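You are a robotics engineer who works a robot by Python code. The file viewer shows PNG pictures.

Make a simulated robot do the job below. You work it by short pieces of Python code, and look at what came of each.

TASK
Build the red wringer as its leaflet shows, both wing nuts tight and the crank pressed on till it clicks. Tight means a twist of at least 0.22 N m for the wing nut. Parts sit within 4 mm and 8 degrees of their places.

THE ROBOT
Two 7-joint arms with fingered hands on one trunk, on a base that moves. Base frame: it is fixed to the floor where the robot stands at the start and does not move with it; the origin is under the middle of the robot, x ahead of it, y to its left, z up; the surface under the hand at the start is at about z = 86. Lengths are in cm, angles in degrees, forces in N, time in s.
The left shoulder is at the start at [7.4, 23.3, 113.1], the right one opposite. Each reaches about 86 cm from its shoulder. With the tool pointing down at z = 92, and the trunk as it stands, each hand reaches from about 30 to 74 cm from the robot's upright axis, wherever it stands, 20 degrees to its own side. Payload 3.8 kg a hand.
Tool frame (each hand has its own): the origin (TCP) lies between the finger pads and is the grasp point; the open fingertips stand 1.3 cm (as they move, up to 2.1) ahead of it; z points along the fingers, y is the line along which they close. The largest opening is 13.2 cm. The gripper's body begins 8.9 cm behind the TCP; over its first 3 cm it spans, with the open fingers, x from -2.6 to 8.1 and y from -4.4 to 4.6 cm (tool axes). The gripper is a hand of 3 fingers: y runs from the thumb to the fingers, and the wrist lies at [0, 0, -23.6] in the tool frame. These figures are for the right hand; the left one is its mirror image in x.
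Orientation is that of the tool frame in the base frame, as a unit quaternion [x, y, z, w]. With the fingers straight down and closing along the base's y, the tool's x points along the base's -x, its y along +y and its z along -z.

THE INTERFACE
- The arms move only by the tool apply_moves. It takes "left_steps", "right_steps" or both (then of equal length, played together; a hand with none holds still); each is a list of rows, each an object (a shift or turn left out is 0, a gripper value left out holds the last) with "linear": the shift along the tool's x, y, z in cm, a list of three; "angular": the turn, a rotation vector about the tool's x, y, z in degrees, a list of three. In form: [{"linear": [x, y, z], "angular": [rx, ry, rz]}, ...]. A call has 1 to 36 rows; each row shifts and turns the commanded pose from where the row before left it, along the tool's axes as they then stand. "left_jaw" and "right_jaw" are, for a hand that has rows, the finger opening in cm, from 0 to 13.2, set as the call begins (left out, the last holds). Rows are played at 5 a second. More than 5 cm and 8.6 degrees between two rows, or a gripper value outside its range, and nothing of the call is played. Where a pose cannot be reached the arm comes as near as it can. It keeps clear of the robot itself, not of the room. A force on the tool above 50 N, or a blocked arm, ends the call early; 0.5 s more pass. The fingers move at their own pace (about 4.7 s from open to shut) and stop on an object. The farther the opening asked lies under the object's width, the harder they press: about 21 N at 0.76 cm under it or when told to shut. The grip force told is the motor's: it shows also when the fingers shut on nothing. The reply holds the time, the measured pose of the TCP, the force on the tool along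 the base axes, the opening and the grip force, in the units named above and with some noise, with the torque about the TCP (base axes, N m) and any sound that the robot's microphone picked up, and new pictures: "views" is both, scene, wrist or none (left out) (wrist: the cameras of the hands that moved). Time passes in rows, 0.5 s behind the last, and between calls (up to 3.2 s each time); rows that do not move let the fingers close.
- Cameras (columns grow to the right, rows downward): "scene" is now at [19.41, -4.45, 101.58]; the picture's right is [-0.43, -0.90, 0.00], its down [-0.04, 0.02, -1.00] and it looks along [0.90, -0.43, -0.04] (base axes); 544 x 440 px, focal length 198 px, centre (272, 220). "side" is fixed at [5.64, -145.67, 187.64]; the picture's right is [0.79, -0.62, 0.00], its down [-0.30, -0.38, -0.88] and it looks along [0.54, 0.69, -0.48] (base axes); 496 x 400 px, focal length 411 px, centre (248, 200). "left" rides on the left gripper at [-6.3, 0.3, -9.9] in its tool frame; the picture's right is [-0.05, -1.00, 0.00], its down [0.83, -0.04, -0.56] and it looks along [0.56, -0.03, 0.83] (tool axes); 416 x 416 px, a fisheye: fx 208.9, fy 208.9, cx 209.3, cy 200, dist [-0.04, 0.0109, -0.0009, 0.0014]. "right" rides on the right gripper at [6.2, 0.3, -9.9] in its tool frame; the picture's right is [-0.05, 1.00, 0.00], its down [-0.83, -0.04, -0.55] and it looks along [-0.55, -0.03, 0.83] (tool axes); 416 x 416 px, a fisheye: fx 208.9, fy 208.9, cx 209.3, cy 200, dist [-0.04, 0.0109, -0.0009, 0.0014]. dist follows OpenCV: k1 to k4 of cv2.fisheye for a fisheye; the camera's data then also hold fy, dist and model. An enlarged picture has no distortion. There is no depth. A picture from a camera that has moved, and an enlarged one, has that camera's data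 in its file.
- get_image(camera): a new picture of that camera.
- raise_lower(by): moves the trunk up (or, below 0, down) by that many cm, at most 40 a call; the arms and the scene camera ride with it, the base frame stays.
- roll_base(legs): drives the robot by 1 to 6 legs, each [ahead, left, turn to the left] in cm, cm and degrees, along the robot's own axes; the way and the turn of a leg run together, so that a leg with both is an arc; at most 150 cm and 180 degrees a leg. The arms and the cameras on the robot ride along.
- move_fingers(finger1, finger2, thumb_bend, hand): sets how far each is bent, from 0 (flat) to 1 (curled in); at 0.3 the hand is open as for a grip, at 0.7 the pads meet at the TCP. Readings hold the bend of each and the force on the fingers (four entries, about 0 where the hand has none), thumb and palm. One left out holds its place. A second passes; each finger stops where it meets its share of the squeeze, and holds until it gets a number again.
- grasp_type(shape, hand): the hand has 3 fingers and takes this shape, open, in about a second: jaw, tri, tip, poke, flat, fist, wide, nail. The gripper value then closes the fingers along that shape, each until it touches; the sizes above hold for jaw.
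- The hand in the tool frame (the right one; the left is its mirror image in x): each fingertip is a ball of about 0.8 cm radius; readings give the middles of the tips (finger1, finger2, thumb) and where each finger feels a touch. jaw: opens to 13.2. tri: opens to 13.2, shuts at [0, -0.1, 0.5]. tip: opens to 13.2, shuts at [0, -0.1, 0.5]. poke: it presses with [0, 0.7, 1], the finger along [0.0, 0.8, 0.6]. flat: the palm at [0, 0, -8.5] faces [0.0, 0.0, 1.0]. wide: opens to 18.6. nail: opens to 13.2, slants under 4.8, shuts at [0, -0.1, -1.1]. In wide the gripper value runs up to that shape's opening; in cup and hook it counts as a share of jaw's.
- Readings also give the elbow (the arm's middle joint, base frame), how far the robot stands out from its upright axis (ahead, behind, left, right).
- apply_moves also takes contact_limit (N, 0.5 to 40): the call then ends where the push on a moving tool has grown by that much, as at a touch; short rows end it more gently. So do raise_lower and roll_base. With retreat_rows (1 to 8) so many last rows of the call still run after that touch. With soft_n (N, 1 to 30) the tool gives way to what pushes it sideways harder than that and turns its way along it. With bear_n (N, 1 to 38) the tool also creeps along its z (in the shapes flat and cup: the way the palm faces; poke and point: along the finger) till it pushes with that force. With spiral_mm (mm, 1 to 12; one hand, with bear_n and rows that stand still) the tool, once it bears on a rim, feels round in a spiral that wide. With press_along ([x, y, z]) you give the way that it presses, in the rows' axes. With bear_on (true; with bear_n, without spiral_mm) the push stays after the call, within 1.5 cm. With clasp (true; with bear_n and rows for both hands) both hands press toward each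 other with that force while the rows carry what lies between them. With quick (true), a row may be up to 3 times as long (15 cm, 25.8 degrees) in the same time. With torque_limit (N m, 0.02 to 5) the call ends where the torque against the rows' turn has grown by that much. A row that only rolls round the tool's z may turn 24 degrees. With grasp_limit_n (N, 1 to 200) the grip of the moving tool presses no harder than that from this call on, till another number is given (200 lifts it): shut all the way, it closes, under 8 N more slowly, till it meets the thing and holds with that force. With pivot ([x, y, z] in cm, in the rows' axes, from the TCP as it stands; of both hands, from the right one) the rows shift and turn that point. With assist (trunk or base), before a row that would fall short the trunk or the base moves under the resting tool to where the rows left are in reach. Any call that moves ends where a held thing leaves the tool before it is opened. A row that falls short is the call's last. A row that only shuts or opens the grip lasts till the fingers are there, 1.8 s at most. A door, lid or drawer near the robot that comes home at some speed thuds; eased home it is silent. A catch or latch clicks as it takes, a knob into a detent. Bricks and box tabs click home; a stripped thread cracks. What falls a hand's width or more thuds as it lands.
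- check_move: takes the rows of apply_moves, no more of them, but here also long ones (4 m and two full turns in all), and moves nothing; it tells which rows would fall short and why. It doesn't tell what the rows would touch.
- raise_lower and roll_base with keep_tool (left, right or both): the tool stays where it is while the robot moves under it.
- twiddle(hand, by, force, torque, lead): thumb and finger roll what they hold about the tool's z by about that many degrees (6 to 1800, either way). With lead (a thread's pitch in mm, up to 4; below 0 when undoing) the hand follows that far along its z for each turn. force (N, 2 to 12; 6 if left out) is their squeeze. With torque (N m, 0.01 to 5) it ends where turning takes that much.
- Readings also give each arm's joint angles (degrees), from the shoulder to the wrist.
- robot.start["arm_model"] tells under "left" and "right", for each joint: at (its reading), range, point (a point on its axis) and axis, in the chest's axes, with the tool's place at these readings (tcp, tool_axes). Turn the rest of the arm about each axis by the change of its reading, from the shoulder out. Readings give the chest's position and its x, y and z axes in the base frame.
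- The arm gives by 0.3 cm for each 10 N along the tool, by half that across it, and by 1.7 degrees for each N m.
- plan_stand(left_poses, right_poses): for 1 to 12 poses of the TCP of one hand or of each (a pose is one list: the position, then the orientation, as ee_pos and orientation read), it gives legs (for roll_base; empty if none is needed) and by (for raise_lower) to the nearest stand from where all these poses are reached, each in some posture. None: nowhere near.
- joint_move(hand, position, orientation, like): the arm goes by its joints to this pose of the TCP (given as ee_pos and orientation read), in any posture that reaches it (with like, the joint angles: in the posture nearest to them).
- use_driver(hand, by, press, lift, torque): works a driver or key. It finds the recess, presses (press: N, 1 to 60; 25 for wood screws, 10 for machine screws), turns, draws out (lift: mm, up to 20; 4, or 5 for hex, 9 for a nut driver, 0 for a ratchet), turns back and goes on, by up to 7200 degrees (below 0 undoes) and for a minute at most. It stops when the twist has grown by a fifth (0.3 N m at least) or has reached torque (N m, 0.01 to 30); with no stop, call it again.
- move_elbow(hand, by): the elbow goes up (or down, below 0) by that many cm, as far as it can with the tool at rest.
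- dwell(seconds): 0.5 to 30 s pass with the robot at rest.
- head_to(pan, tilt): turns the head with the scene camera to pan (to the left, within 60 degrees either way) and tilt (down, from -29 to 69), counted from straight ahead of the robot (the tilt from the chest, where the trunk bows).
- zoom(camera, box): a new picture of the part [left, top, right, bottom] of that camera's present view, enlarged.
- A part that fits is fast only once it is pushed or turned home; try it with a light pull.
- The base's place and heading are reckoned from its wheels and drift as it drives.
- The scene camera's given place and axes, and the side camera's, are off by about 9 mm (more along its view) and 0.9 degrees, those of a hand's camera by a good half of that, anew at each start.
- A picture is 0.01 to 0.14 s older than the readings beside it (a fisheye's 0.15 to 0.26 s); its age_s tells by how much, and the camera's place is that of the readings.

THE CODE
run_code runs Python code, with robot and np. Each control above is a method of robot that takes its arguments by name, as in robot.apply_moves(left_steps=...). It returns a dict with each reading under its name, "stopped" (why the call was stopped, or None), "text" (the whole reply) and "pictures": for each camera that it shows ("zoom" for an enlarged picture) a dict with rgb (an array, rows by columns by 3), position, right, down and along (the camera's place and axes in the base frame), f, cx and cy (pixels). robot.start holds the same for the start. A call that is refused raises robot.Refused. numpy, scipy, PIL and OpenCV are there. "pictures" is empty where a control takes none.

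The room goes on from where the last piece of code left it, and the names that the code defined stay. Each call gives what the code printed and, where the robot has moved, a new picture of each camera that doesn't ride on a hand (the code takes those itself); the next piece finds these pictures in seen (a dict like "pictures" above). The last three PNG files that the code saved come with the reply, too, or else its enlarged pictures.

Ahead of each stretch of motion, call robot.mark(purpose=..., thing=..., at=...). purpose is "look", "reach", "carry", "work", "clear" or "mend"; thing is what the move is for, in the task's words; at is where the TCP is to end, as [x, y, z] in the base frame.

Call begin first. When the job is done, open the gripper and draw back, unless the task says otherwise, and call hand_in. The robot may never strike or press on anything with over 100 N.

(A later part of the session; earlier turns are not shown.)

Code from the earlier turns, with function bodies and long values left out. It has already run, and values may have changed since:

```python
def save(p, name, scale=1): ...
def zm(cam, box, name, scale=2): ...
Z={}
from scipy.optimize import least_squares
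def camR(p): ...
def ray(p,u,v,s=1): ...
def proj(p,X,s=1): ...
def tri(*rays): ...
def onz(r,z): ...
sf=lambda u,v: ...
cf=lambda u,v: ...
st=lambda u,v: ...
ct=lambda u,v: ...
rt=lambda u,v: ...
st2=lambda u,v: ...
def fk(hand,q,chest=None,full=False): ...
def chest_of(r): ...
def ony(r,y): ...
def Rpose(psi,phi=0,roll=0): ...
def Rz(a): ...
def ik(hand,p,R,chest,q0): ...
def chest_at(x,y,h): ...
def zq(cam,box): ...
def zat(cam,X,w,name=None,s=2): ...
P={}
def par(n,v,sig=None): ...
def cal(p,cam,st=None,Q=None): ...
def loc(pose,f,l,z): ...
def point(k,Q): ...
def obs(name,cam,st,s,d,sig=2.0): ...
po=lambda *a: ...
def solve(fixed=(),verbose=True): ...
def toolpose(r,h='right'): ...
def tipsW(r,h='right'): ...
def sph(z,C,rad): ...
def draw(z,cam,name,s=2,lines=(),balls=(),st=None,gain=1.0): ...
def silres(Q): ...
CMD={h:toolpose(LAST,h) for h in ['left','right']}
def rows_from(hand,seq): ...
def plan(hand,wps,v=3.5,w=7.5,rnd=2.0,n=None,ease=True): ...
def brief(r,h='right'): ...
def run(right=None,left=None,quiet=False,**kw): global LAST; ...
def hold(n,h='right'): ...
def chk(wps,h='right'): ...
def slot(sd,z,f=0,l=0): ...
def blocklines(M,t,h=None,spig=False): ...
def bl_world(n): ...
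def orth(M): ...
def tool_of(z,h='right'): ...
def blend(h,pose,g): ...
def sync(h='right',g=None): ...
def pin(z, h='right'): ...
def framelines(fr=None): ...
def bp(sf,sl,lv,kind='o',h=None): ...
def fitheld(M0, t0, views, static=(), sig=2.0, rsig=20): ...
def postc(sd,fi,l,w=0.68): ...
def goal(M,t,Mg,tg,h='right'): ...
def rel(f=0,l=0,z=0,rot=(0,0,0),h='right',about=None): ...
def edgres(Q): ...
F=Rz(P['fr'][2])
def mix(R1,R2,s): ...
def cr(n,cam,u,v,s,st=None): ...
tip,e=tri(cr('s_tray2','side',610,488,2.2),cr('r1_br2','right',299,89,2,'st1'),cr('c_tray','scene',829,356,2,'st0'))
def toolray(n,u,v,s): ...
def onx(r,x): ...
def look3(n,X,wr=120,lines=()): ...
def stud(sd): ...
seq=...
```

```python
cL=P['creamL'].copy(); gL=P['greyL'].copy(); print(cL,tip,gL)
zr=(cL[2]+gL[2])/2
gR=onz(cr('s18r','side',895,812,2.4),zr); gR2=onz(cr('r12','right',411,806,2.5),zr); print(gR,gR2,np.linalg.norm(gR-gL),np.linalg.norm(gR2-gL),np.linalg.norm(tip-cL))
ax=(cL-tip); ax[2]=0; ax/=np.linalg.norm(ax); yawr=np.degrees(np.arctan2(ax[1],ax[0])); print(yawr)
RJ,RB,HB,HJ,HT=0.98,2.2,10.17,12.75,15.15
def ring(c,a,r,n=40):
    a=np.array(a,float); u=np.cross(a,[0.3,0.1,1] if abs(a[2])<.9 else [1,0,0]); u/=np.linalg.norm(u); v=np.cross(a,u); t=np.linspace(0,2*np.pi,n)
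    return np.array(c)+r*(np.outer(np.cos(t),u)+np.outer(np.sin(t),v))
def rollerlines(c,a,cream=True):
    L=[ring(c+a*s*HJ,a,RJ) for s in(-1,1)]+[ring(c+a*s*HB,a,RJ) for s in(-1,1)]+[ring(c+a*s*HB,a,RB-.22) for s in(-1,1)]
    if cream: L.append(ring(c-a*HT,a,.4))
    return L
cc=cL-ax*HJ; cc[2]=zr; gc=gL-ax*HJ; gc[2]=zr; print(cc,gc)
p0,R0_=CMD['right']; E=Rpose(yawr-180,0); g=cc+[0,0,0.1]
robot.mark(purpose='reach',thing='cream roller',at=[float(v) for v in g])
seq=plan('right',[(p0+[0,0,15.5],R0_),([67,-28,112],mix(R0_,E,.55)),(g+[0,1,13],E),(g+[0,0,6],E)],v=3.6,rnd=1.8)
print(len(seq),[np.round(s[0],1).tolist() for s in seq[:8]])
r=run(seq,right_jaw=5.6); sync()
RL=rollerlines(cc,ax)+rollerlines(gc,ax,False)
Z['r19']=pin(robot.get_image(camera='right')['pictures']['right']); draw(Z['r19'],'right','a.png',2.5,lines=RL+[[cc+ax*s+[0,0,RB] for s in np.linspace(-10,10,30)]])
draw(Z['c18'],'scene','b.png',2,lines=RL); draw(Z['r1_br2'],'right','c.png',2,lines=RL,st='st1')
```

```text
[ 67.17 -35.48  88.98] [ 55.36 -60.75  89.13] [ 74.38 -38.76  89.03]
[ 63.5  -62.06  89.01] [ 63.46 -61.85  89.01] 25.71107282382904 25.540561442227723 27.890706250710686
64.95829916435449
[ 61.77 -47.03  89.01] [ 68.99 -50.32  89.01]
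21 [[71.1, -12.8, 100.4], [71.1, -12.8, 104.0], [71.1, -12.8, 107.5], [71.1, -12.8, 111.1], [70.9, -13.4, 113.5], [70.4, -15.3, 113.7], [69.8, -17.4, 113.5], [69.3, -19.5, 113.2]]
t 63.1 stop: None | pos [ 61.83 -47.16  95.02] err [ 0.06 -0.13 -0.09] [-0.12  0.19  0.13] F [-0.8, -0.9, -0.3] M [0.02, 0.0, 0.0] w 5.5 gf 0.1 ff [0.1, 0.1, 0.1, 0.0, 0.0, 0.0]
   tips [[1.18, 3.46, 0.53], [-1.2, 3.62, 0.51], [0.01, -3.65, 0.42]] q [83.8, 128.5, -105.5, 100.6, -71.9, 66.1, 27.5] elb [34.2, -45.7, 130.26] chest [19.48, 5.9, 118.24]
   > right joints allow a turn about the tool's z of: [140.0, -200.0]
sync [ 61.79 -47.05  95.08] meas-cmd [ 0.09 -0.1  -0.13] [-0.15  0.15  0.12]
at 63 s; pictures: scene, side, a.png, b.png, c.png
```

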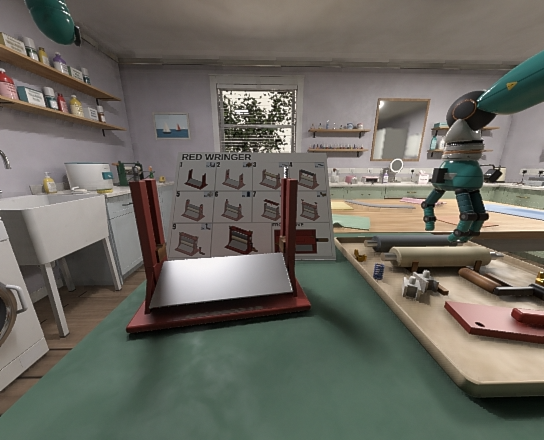

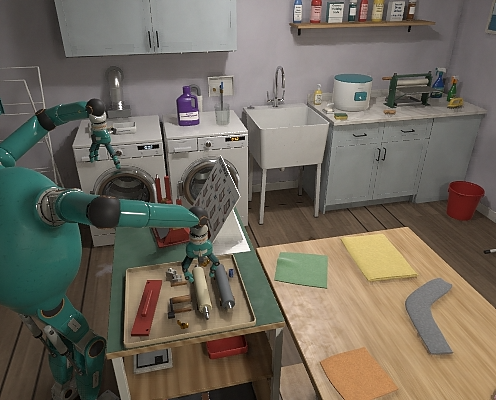

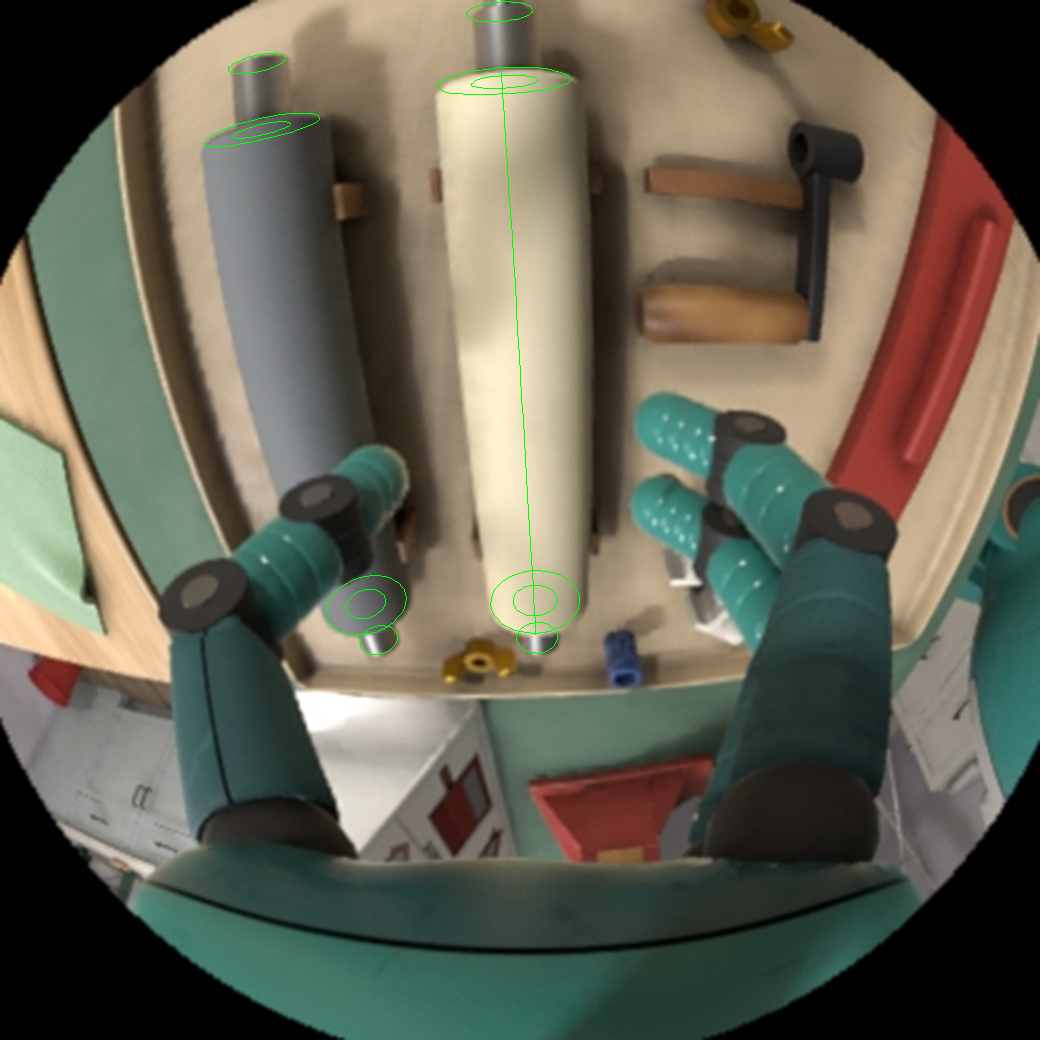

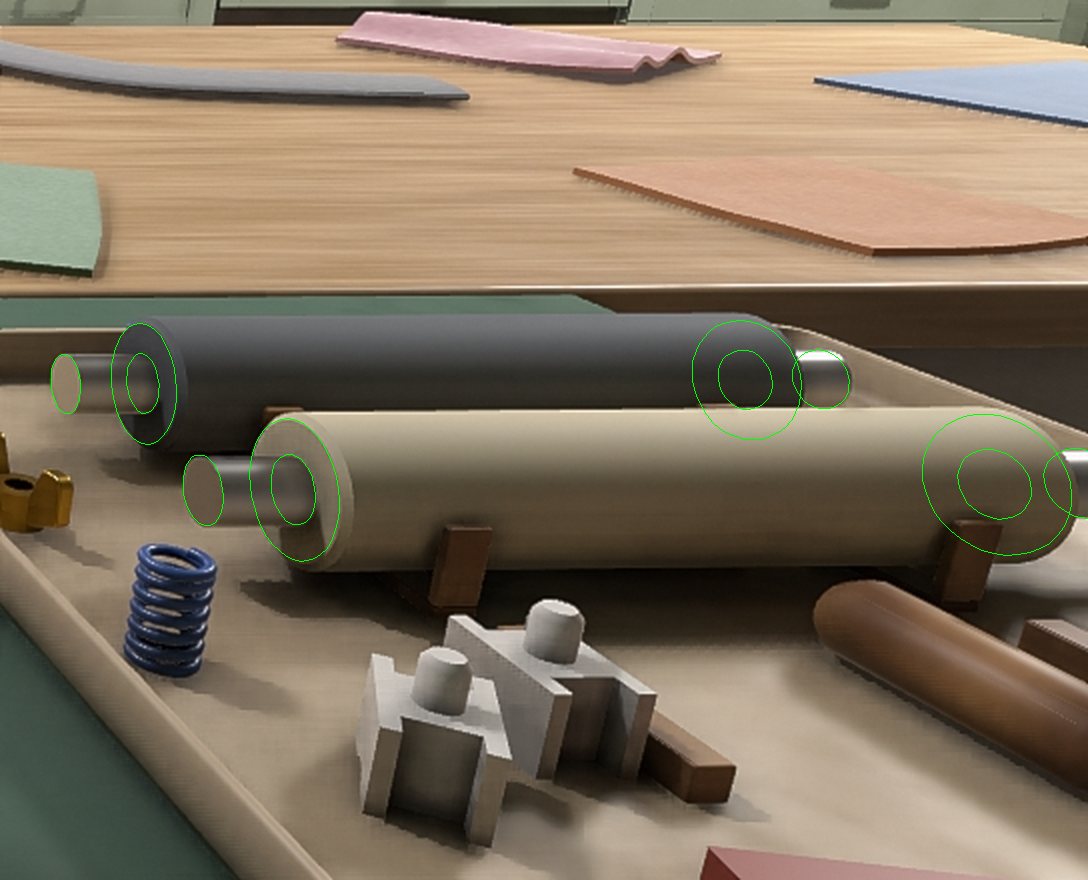

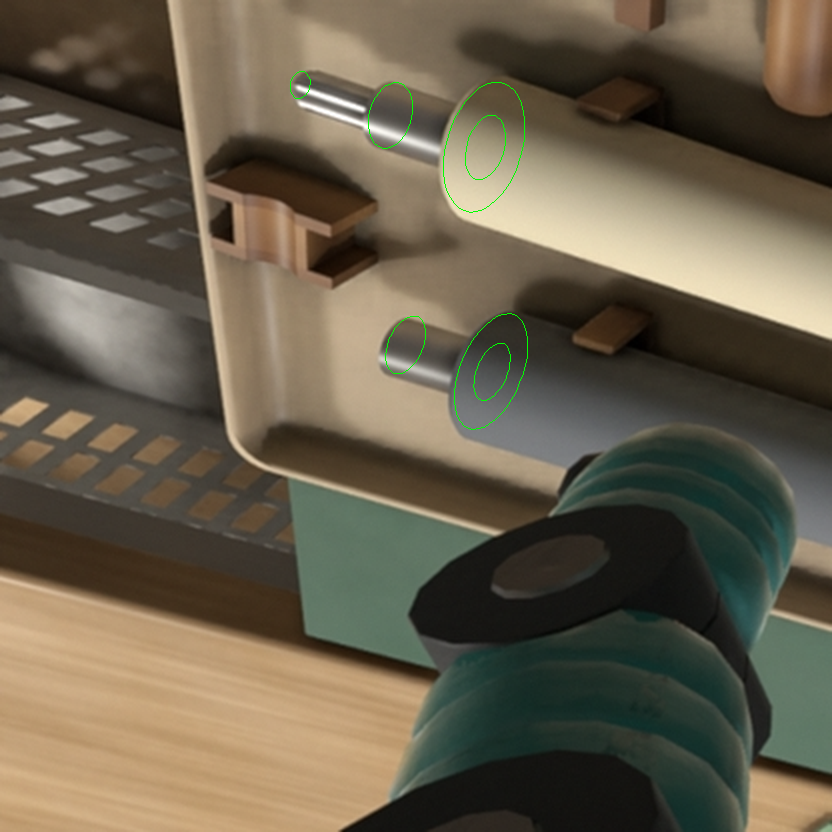

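```python
HB,HJ,HT=10.07,12.8,15.1
cc=cL-ax*HJ; cc[2]=zr; gc=gL-ax*HJ; gc[2]=zr
Z['r19_crank']=pin(zq('right',[245,35,360,150]))
g=cc+[0,0,0.15]+E@np.array([0.15,0.13,0])
r=run(plan('right',[(g+[0,0,4.5],E),(g,E)],v=1.0,rnd=0),contact_limit=4); sync()
if not r['stopped']:
    r=run(hold(1),right_jaw=0,grasp_limit_n=200)
    robot.mark(purpose='carry',thing='cream roller',at=[float(v) for v in slot(0,96.4)])
    r=run(plan('right',[rel(0,0,4)],v=1.2)+[rel(0,0,4)]*2)
    Z['c20']=zat('scene',[62,-47,92],170); draw(Z['c20'],'scene','b.png',2,gain=1.3,lines=rollerlines(cc+[0,0,4],ax))
```

```text
t 65.9 stop: None | pos [ 61.64 -47.1   89.08] err [ 0.07  0.05 -0.08] [-0.12  0.19  0.13] F [0.7, 0.5, 0.1] M [-0.02, 0.03, -0.03] w 5.5 gf 0.0 ff [0.5, 0.1, 0.0, 0.0, 0.0, 0.0]
   tips [[1.18, 3.46, 0.53], [-1.2, 3.62, 0.51], [0.01, -3.65, 0.42]] q [80.0, 123.2, -113.1, 99.5, -70.9, 54.1, 27.0] elb [36.82, -45.21, 129.58] chest [19.47, 5.9, 118.25]
   > right_touch: [[1.58, 4.19, 0.94], -, -]
   > right joints allow a turn about the tool's z of: [140.0, -200.0]
sync [ 61.58 -47.15  89.14] meas-cmd [ 0.04 -0.   -0.06] [-0.17  0.15  0.15]
t 67.8 stop: None | pos [ 61.55 -47.26  89.18] err [-0.03 -0.11  0.04] [-0.2   0.35  0.1 ] F [-0.3, 1.2, 0.4] M [0.0, 0.01, 0.02] w 3.84 gf 20.5 ff [10.3, 9.8, 0.0, 0.0, 19.6, 0.0]
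   tips [[1.18, 2.7, 0.48], [-1.22, 2.74, 0.48], [-0.07, -2.71, 0.46]] q [79.9, 123.2, -113.1, 99.6, -70.9, 54.1, 27.1] elb [36.82, -45.21, 129.58] chest [19.48, 5.9, 118.33]
   > left_mean force: [0.04, -0.05, 0.05]
   > right_mean force: [-0.13, 0.22, 0.24]
   > right_touch: [[1.18, 2.25, 0.46], [-1.21, 2.15, 0.46], [0.0, -2.11, 0.26]]
   > right joints allow a turn about the tool's z of: [140.0, -200.0]
t 69.7 stop: None | pos [ 61.63 -47.22  93.27] err [ 0.05 -0.07  0.13] [-0.08  0.16  0.1 ] F [-0.4, 0.1, -6.5] M [-0.01, -0.03, 0.02] w 3.83 gf 20.8 ff [10.2, 9.8, 0.0, 0.1, 19.7, 0.0]
   tips [[1.18, 2.7, 0.48], [-1.22, 2.74, 0.48], [-0.07, -2.71, 0.46]] q [83.6, 127.4, -108.6, 100.5, -72.2, 62.7, 27.4] elb [34.65, -45.81, 129.89] chest [19.47, 5.88, 118.35]
   > left_mean force: [0.29, 0.06, 0.1]
   > right_mean force: [-0.03, 0.05, -6.01]
   > right_touch: [[1.17, 2.28, 0.41], [-1.19, 2.24, 0.45], [0.03, -2.1, 0.26]]
   > right joints allow a turn about the tool's z of: [140.0, -200.0]
at 70 s; pictures: scene, side, b.png
```

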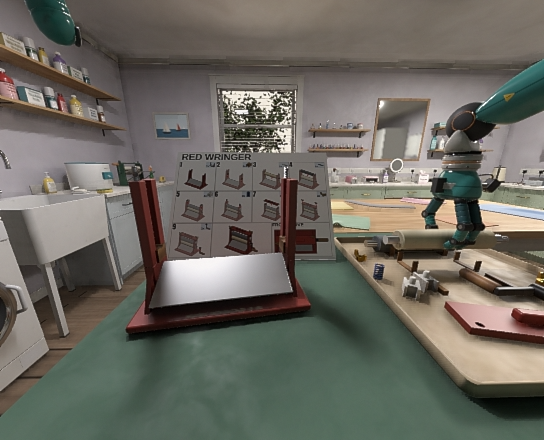

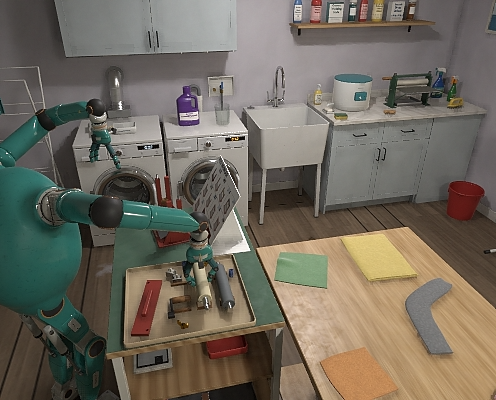

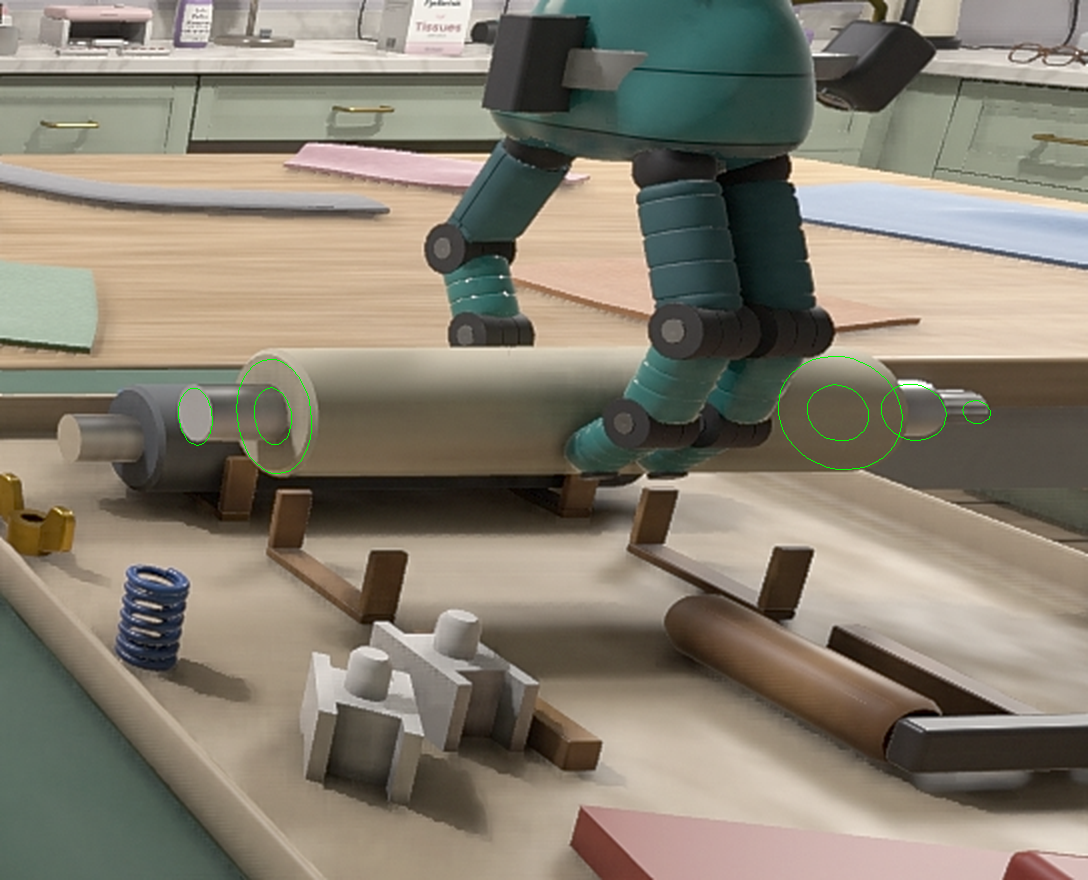

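```python
E2=Rpose(P['fr'][2]-90,0); p0,R0_=CMD['right']
tg=slot(0,110.2,f=-.2,l=-.2)
r=run(plan('right',[(p0+[0,1,13],R0_),([65,-34,114],mix(R0_,E2,.3)),(tg+[-1,-3,3.5],E2),(tg,E2)],v=2.8,rnd=2.2)); sync()
```

```text
t 75.1 stop: None | pos [ 74.49  -1.79 110.01] err [ 0.01 -0.04 -0.19] [ 0.18  0.14 -0.01] F [1.6, 1.1, -5.9] M [-0.06, -0.02, -0.03] w 3.75 gf 21.4 ff [10.1, 9.4, 0.0, 0.1, 19.3, 0.0]
   tips [[1.18, 2.7, 0.48], [-1.19, 2.75, 0.44], [-0.07, -2.71, 0.46]] q [98.4, 70.0, -70.3, 93.1, -75.1, 98.8, 82.4] elb [59.72, -27.29, 128.47] chest [19.48, 5.92, 118.35]
   > right_touch: [[1.21, 2.25, 0.44], [-1.17, 2.2, 0.45], [0.05, -2.23, 0.35]]
   > right joints allow a turn about the tool's z of: [90.0, -250.0]
sync [ 74.48  -1.77 110.15] meas-cmd [ 0.01 -0.09 -0.2 ] [ 0.16  0.04 -0.05]
at 75 s; pictures: scene, side
```

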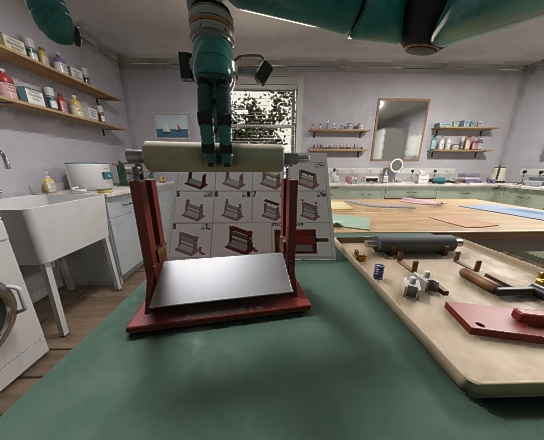

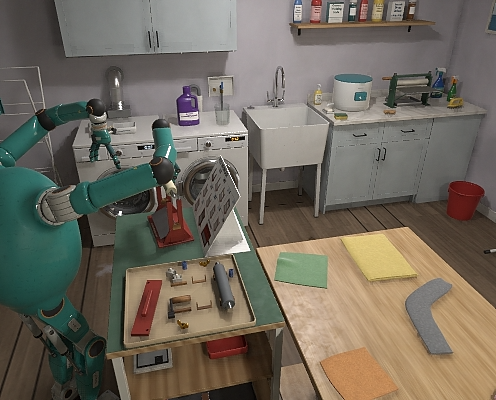

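```python
def lookroll(n,z,cream=True,lines=None):
    L=(rollerlines(slot(0,z),F[:,1],cream) if lines is None else lines)
    Z['cL'+n]=zat('scene',slot(1,z-1),91); draw(Z['cL'+n],'scene','a.png',2,gain=1.4,lines=L)
    Z['cR'+n]=zat('scene',slot(-1,z-1),91); draw(Z['cR'+n],'scene','b.png',2,gain=1.4,lines=L)
    Z['s'+n]=zat('side',slot(-1,z),50); draw(Z['s'+n],'side','c.png',2,gain=1.2,lines=L)
lookroll('21',110.05)
```

```text
at 75 s; pictures: a.png, b.png, c.png
```

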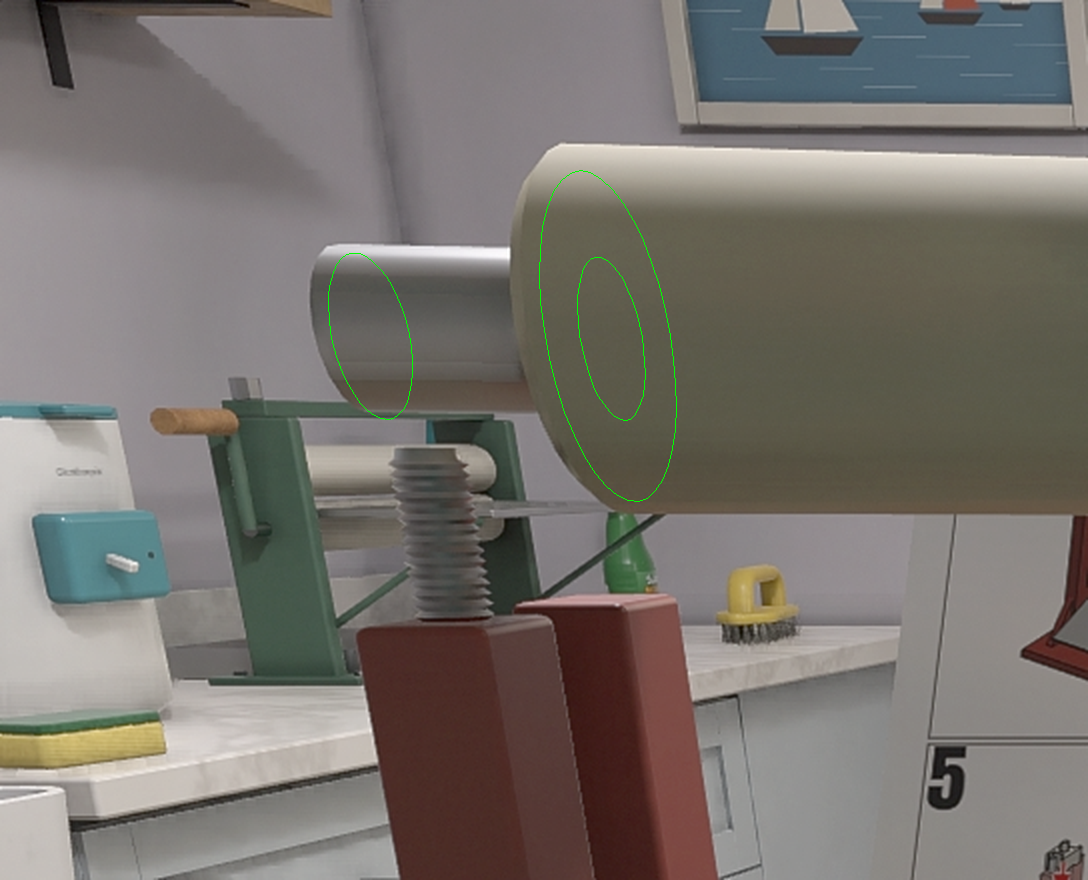

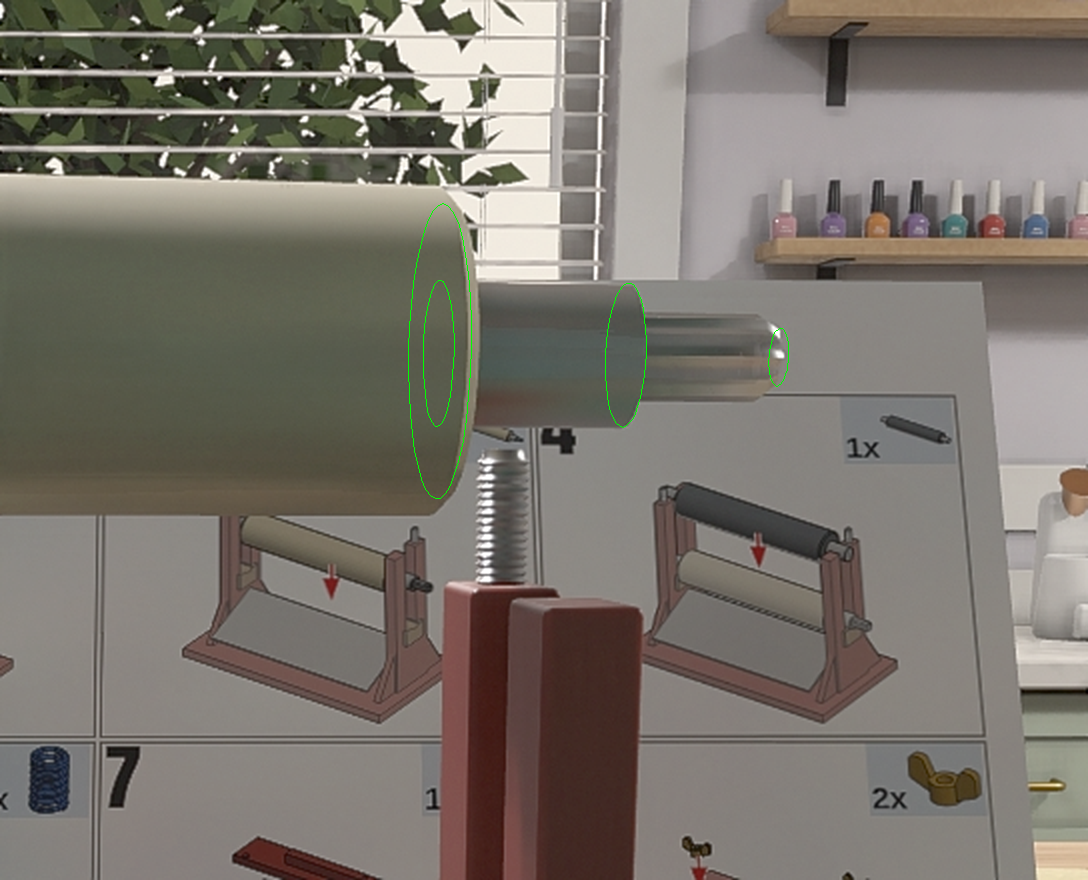

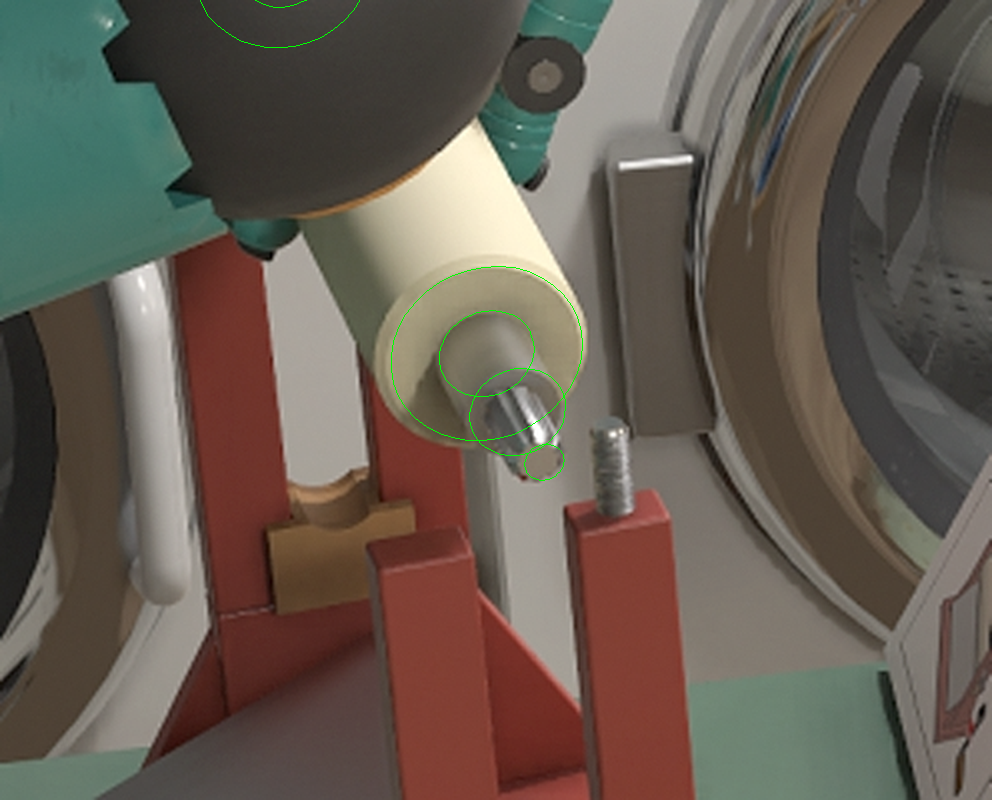

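```python
L=rollerlines(slot(0,110.05),F[:,1])+framelines()
Z['rL21']=pin(zat('right',slot(1,108),75)); draw(Z['rL21'],'right','a.png',2.5,gain=1.3,lines=L)
Z['r21']=pin(robot.get_image(camera='right')['pictures']['right']); draw(Z['r21'],'right','b.png',2.5,lines=L)
```

```text
at 75 s; pictures: a.png, b.png
```

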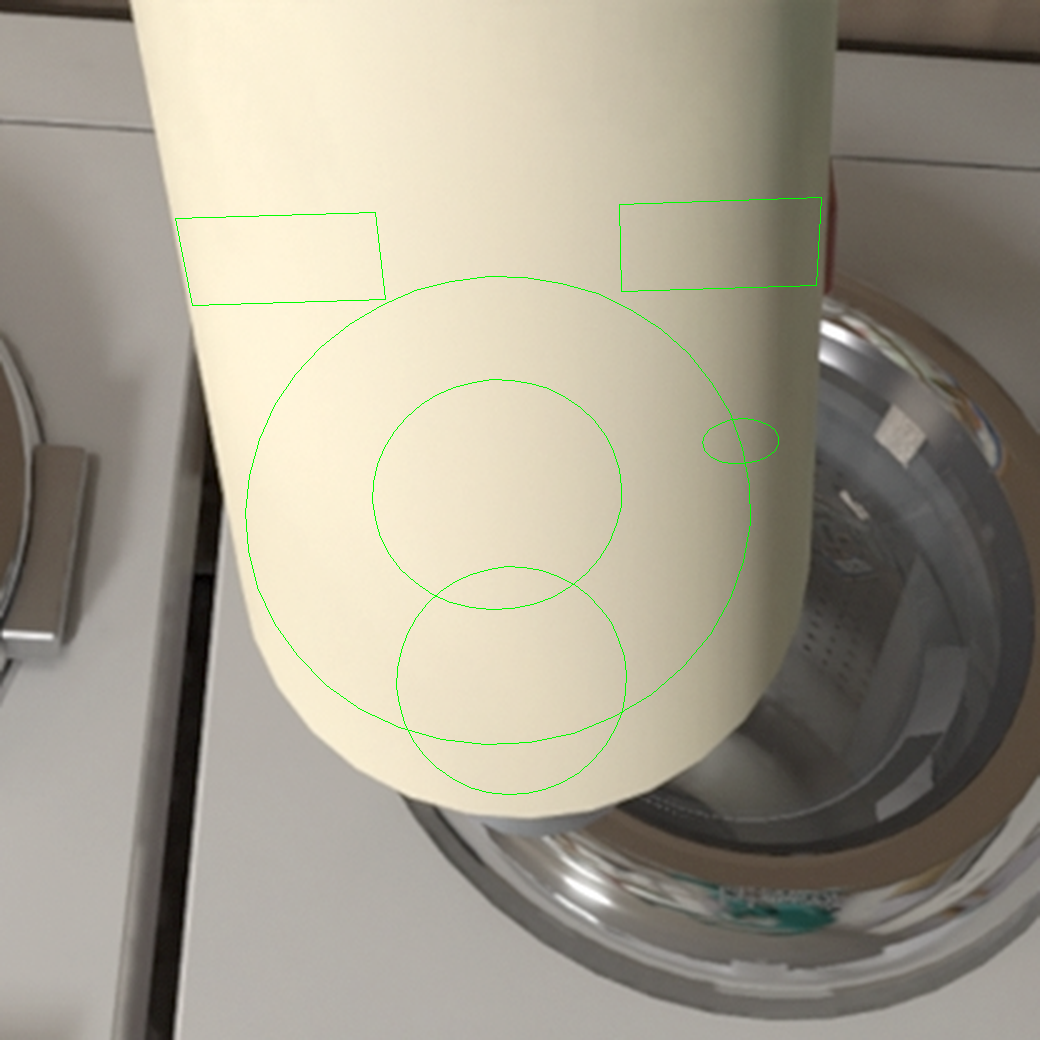

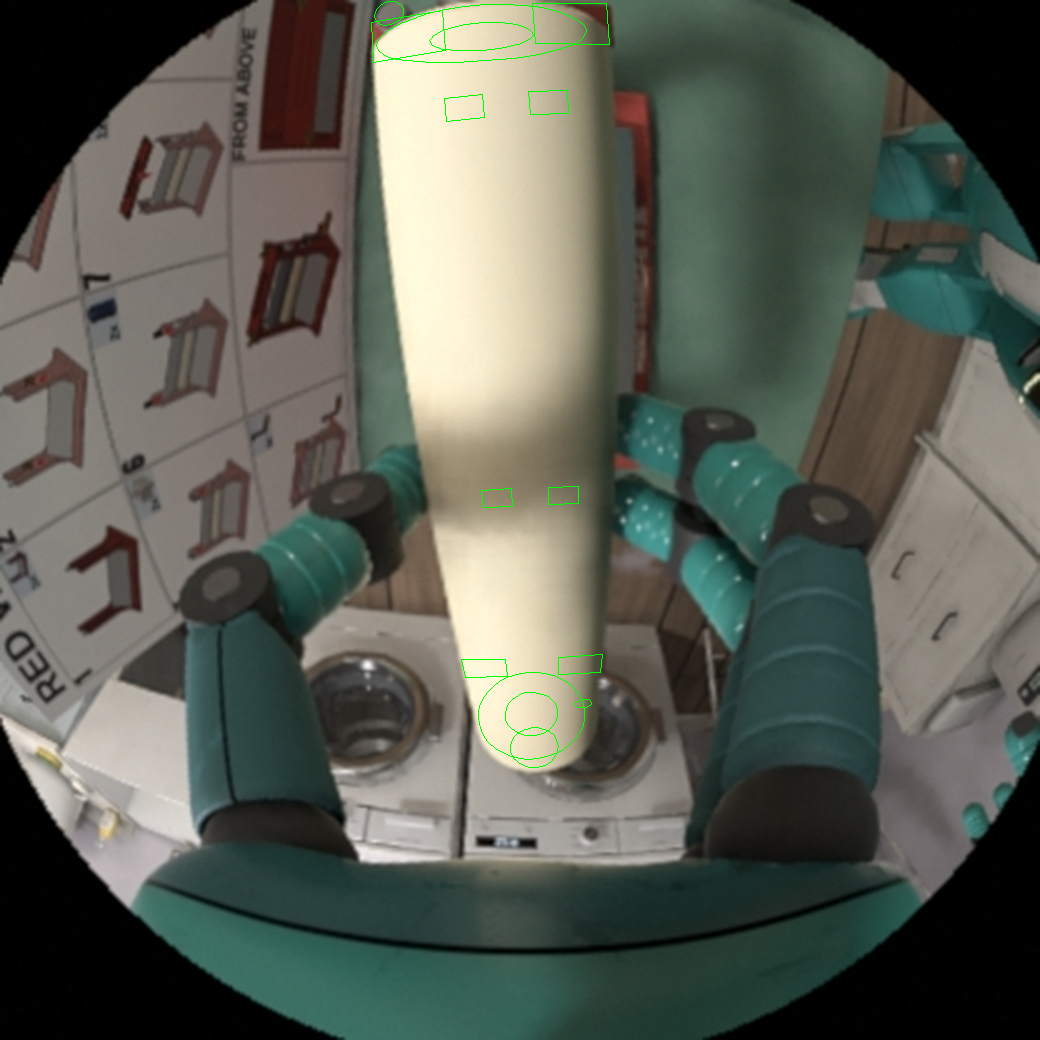

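```python
from scipy.ndimage import map_coordinates
def snap(n,s,uv,nrm,w=6,tl=10):
    a=np.asarray(Z[n]['rgb']).astype(float); nrm=np.array(nrm,float); nrm/=np.linalg.norm(nrm); tg=np.array([-nrm[1],nrm[0]])
    ts=np.linspace(-w,w,int(8*w)+1); prof=0
    for k in np.linspace(-tl,tl,7):
        pts=(np.array(uv)+k*tg+np.outer(ts,nrm))/s-0.5
        prof=prof+np.stack([map_coordinates(a[...,c],[pts[:,1],pts[:,0]],order=3,mode='nearest') for c in range(3)],1)
    gr=np.linalg.norm(np.gradient(prof,axis=0),axis=1); i=gr.argmax(); m=(np.abs(ts-ts[i])<=s*1.2); wv=gr[m]**2
    return np.array(uv)+nrm*(ts[m]@wv/wv.sum())
def fitcyl(pts,z0,R0=2.2):
    rays=[cr(n,cam,*snap(n,s,uv,nrm),s) for n,cam,s,uv,nrm in pts]
    def res(x):
        A=slot(1,x[1],f=x[0]); B=slot(-1,x[3],f=x[2]); a=(A-B)/np.linalg.norm(A-B); out=[]
        for o,d in rays:
            nn=np.cross(a,d); out.append(abs((o-A)@nn)/np.linalg.norm(nn)-x[4])
        return np.array(out)/0.015
    s=least_squares(res,[0,z0,0,z0,R0]); print('fL,zL,fR,zR,R',s.x,'sd',np.sqrt(np.diag(np.linalg.inv(s.jac.T@s.jac))),'res',s.fun); return s.x
x=fitcyl([('cL21','scene',2,(640,146),(0,1)),('cL21','scene',2,(1040,156),(0,1)),('cL21','scene',2,(720,513),(0,1)),('cL21','scene',2,(900,513),(0,1)),('cR21','scene',2,(230,181),(0,1)),('cR21','scene',2,(50,515),(0,1)),('cR21','scene',2,(370,515),(0,1)),('cR21','scene',2,(340,183),(0,1)),
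('s21','side',2,(312,252),(2,-1)),('s21','side',2,(345,318),(2,-1)),('s21','side',2,(490,143),(1.75,-1)),('s21','side',2,(540,230),(1.75,-1)),('s21','side',2,(570,283),(1.75,-1))],110.1)
```

```text
fL,zL,fR,zR,R [ -0.07 110.14  -0.09 110.04   2.21] sd [0.05 0.01 0.02 0.01 0.  ] res [-0.26  0.22 -0.02 -0.2   0.15  0.45  0.03  0.16 -0.18 -0.11 -0.2  -0.08  0.03]
at 75 s; pictures: none, as the robot has not moved
```

```python
c=lambda z:rel(.08,-.11,-z,(-.25,0,0))
seq=[c(z) for z in [.4,.9,1.4,1.8,2.1,2.35,2.55,2.75,2.95,3.2,3.5]+list(np.arange(3.95,11.9,.49))]
r=run(seq,contact_limit=3.5); sync()
lookroll('22',110.09-11.79)
```

```text
t 81.2 stop: None | pos [74.5  -1.9  98.24] err [-0.03 -0.   -0.12] [-0.08  0.29  0.01] F [0.2, -0.1, -5.9] M [0.04, -0.01, 0.02] w 3.75 gf 20.6 ff [10.2, 9.4, 0.0, 0.1, 19.3, 0.1]
   tips [[1.18, 2.7, 0.48], [-1.19, 2.75, 0.44], [-0.07, -2.71, 0.46]] q [86.8, 68.8, -73.8, 98.3, -83.3, 87.0, 84.2] elb [60.94, -28.34, 123.45] chest [19.48, 5.92, 118.35]
   > right_touch: [[1.2, 2.27, 0.41], [-1.19, 2.19, 0.39], [-0.03, -2.14, 0.29]]
   > right joints allow a turn about the tool's z of: [90.0, -250.0]
sync [74.51 -1.92 98.32] meas-cmd [-0.08 -0.08 -0.15] [-0.11  0.23 -0.09]
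at 81 s; pictures: scene, side, a.png, b.png, c.png
```

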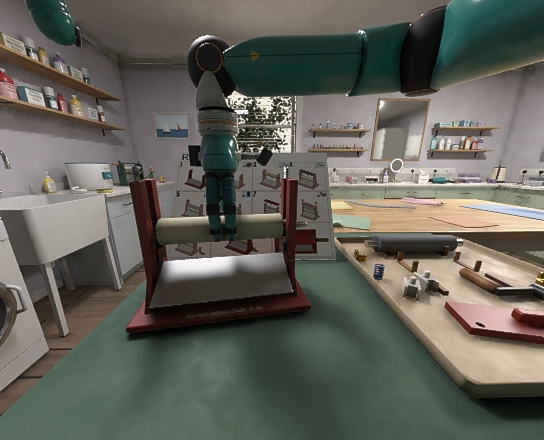

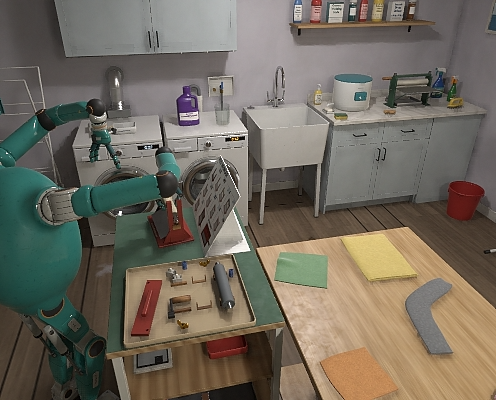

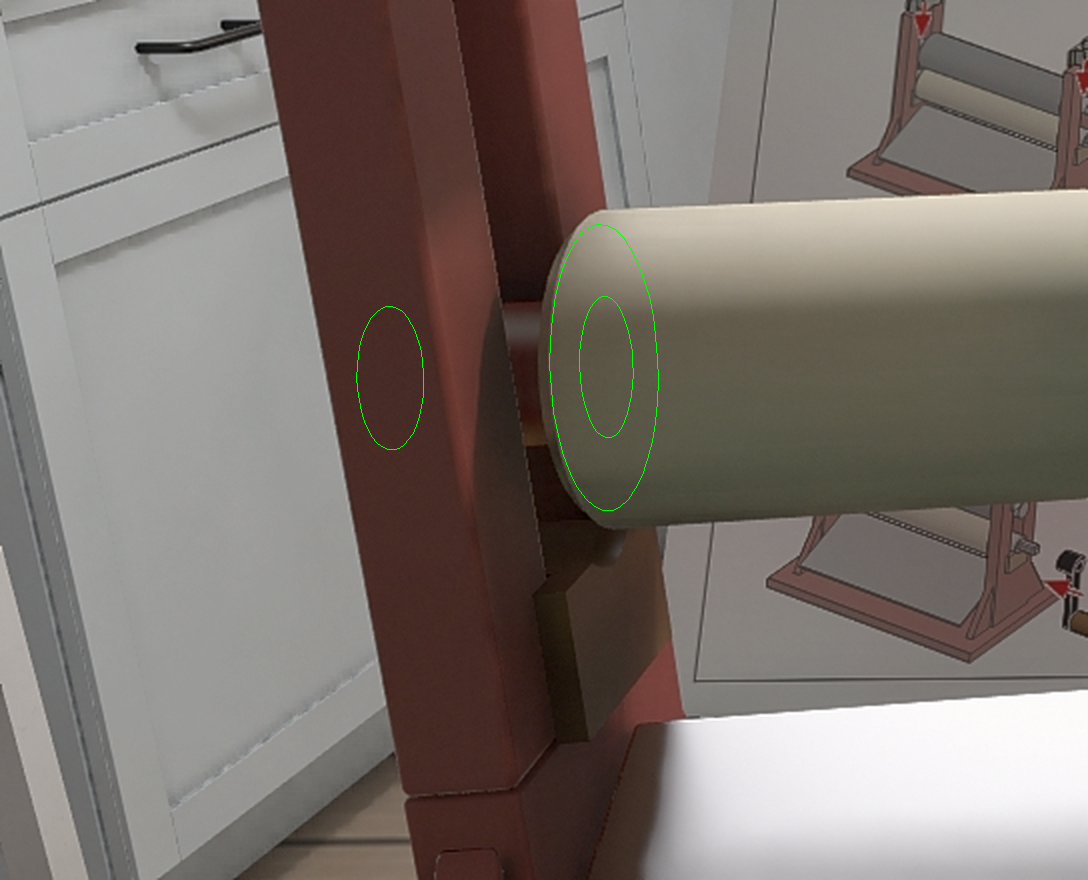

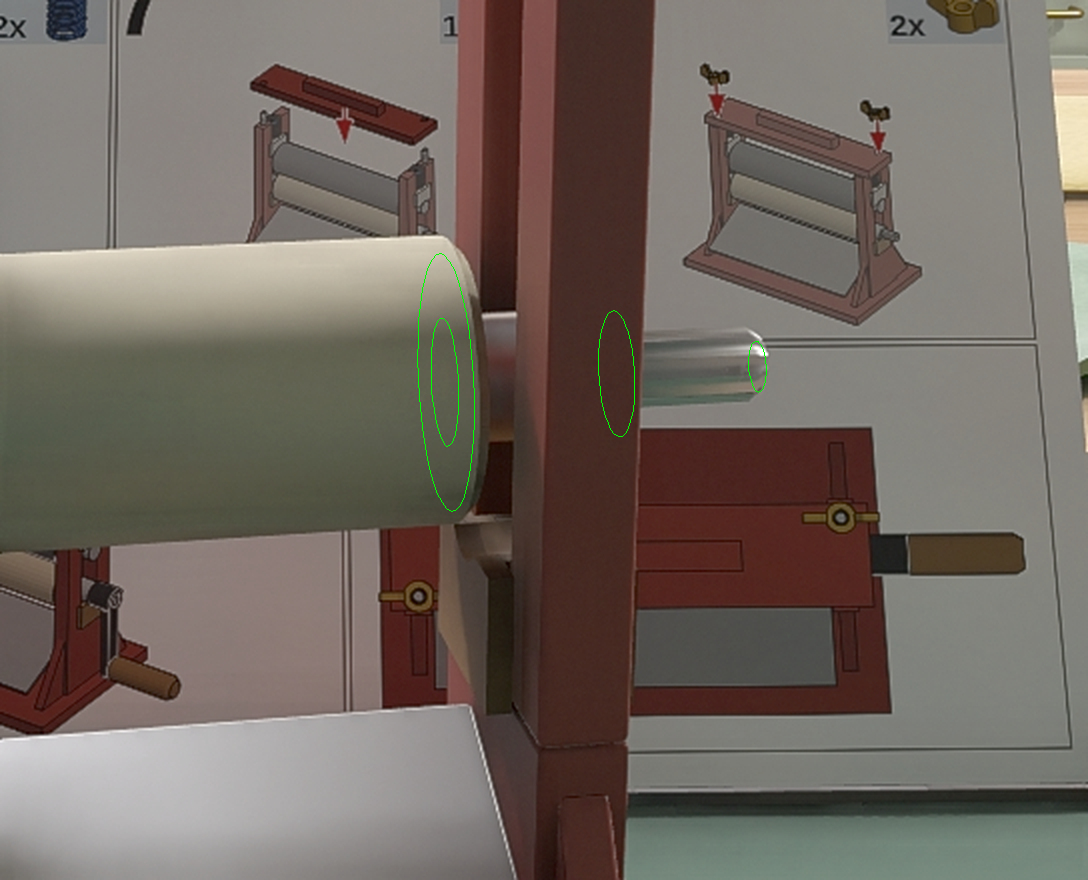

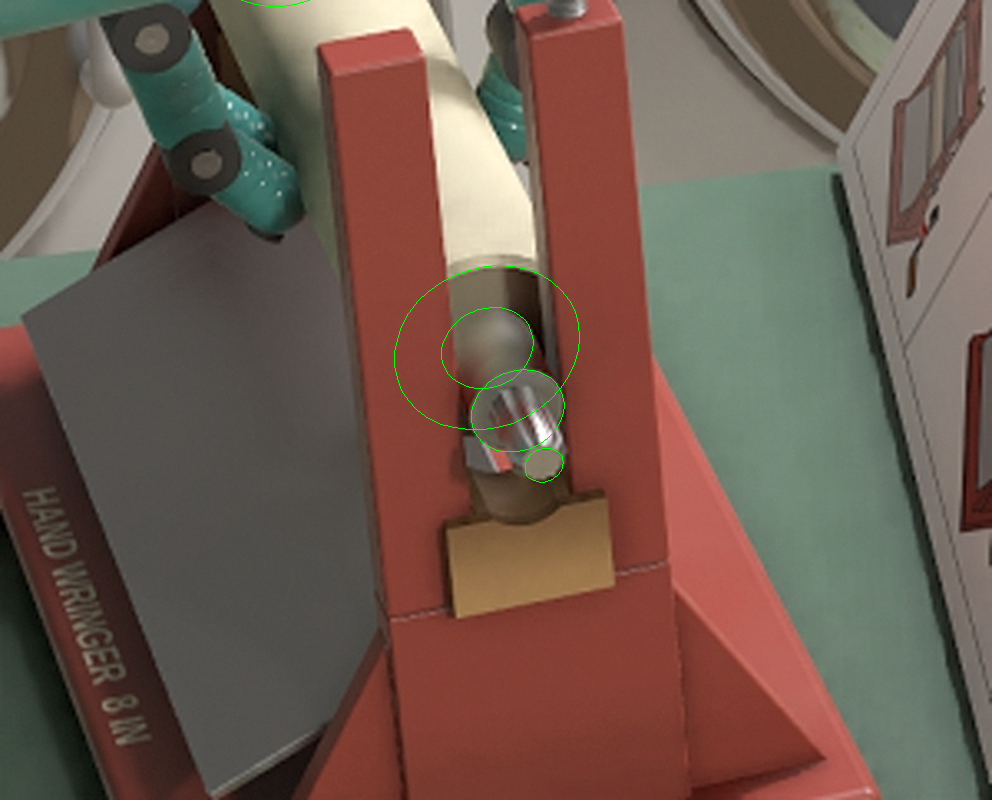

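```python
r=run([rel(0,0.02,-z) for z in [.2,.45,.7,1.0,1.3,1.55,1.75,1.88,2.0,2.1,2.18,2.18,2.18]],contact_limit=6); sync()
lookroll('23',96.3)
```

```text
t 84.3 stop: stopped in row 13 (right hand): the force on the tool changed by as much as was asked; the commanded pose now lies on the row's line, as far along as the tool got | pos [74.53 -1.98 96.44] err [0. 0. 0.] [0. 0. 0.] F [0.1, -0.2, -3.1] M [0.01, 0.03, 0.01] w 3.75 gf 20.6 ff [10.4, 9.5, 0.0, 0.1, 19.5, 0.0]
   tips [[1.18, 2.7, 0.48], [-1.19, 2.75, 0.44], [-0.07, -2.71, 0.46]] q [85.1, 68.1, -74.4, 98.2, -84.8, 85.2, 84.2] elb [61.0, -28.02, 122.76] chest [19.46, 5.92, 118.34]
   > left_mean force: [-0.19, -0.54, -0.21]
   > right_mean force: [-0.76, 0.02, 0.66]
   > right_touch: [[1.21, 2.08, 0.32], [-1.16, 2.29, 0.41], [-0.04, -2.21, 0.31]]
   > right joints allow a turn about the tool's z of: [90.0, -250.0]
   > stopped in row 13 (right hand): the force on the tool changed by as much as was asked; the commanded pose now lies on the row's line, as far along as the tool got
sync [74.55 -1.98 96.43] meas-cmd [ 0.02  0.   -0.01] [-0.   -0.08 -0.01]
at 84 s; pictures: scene, side, a.png, b.png, c.png
```

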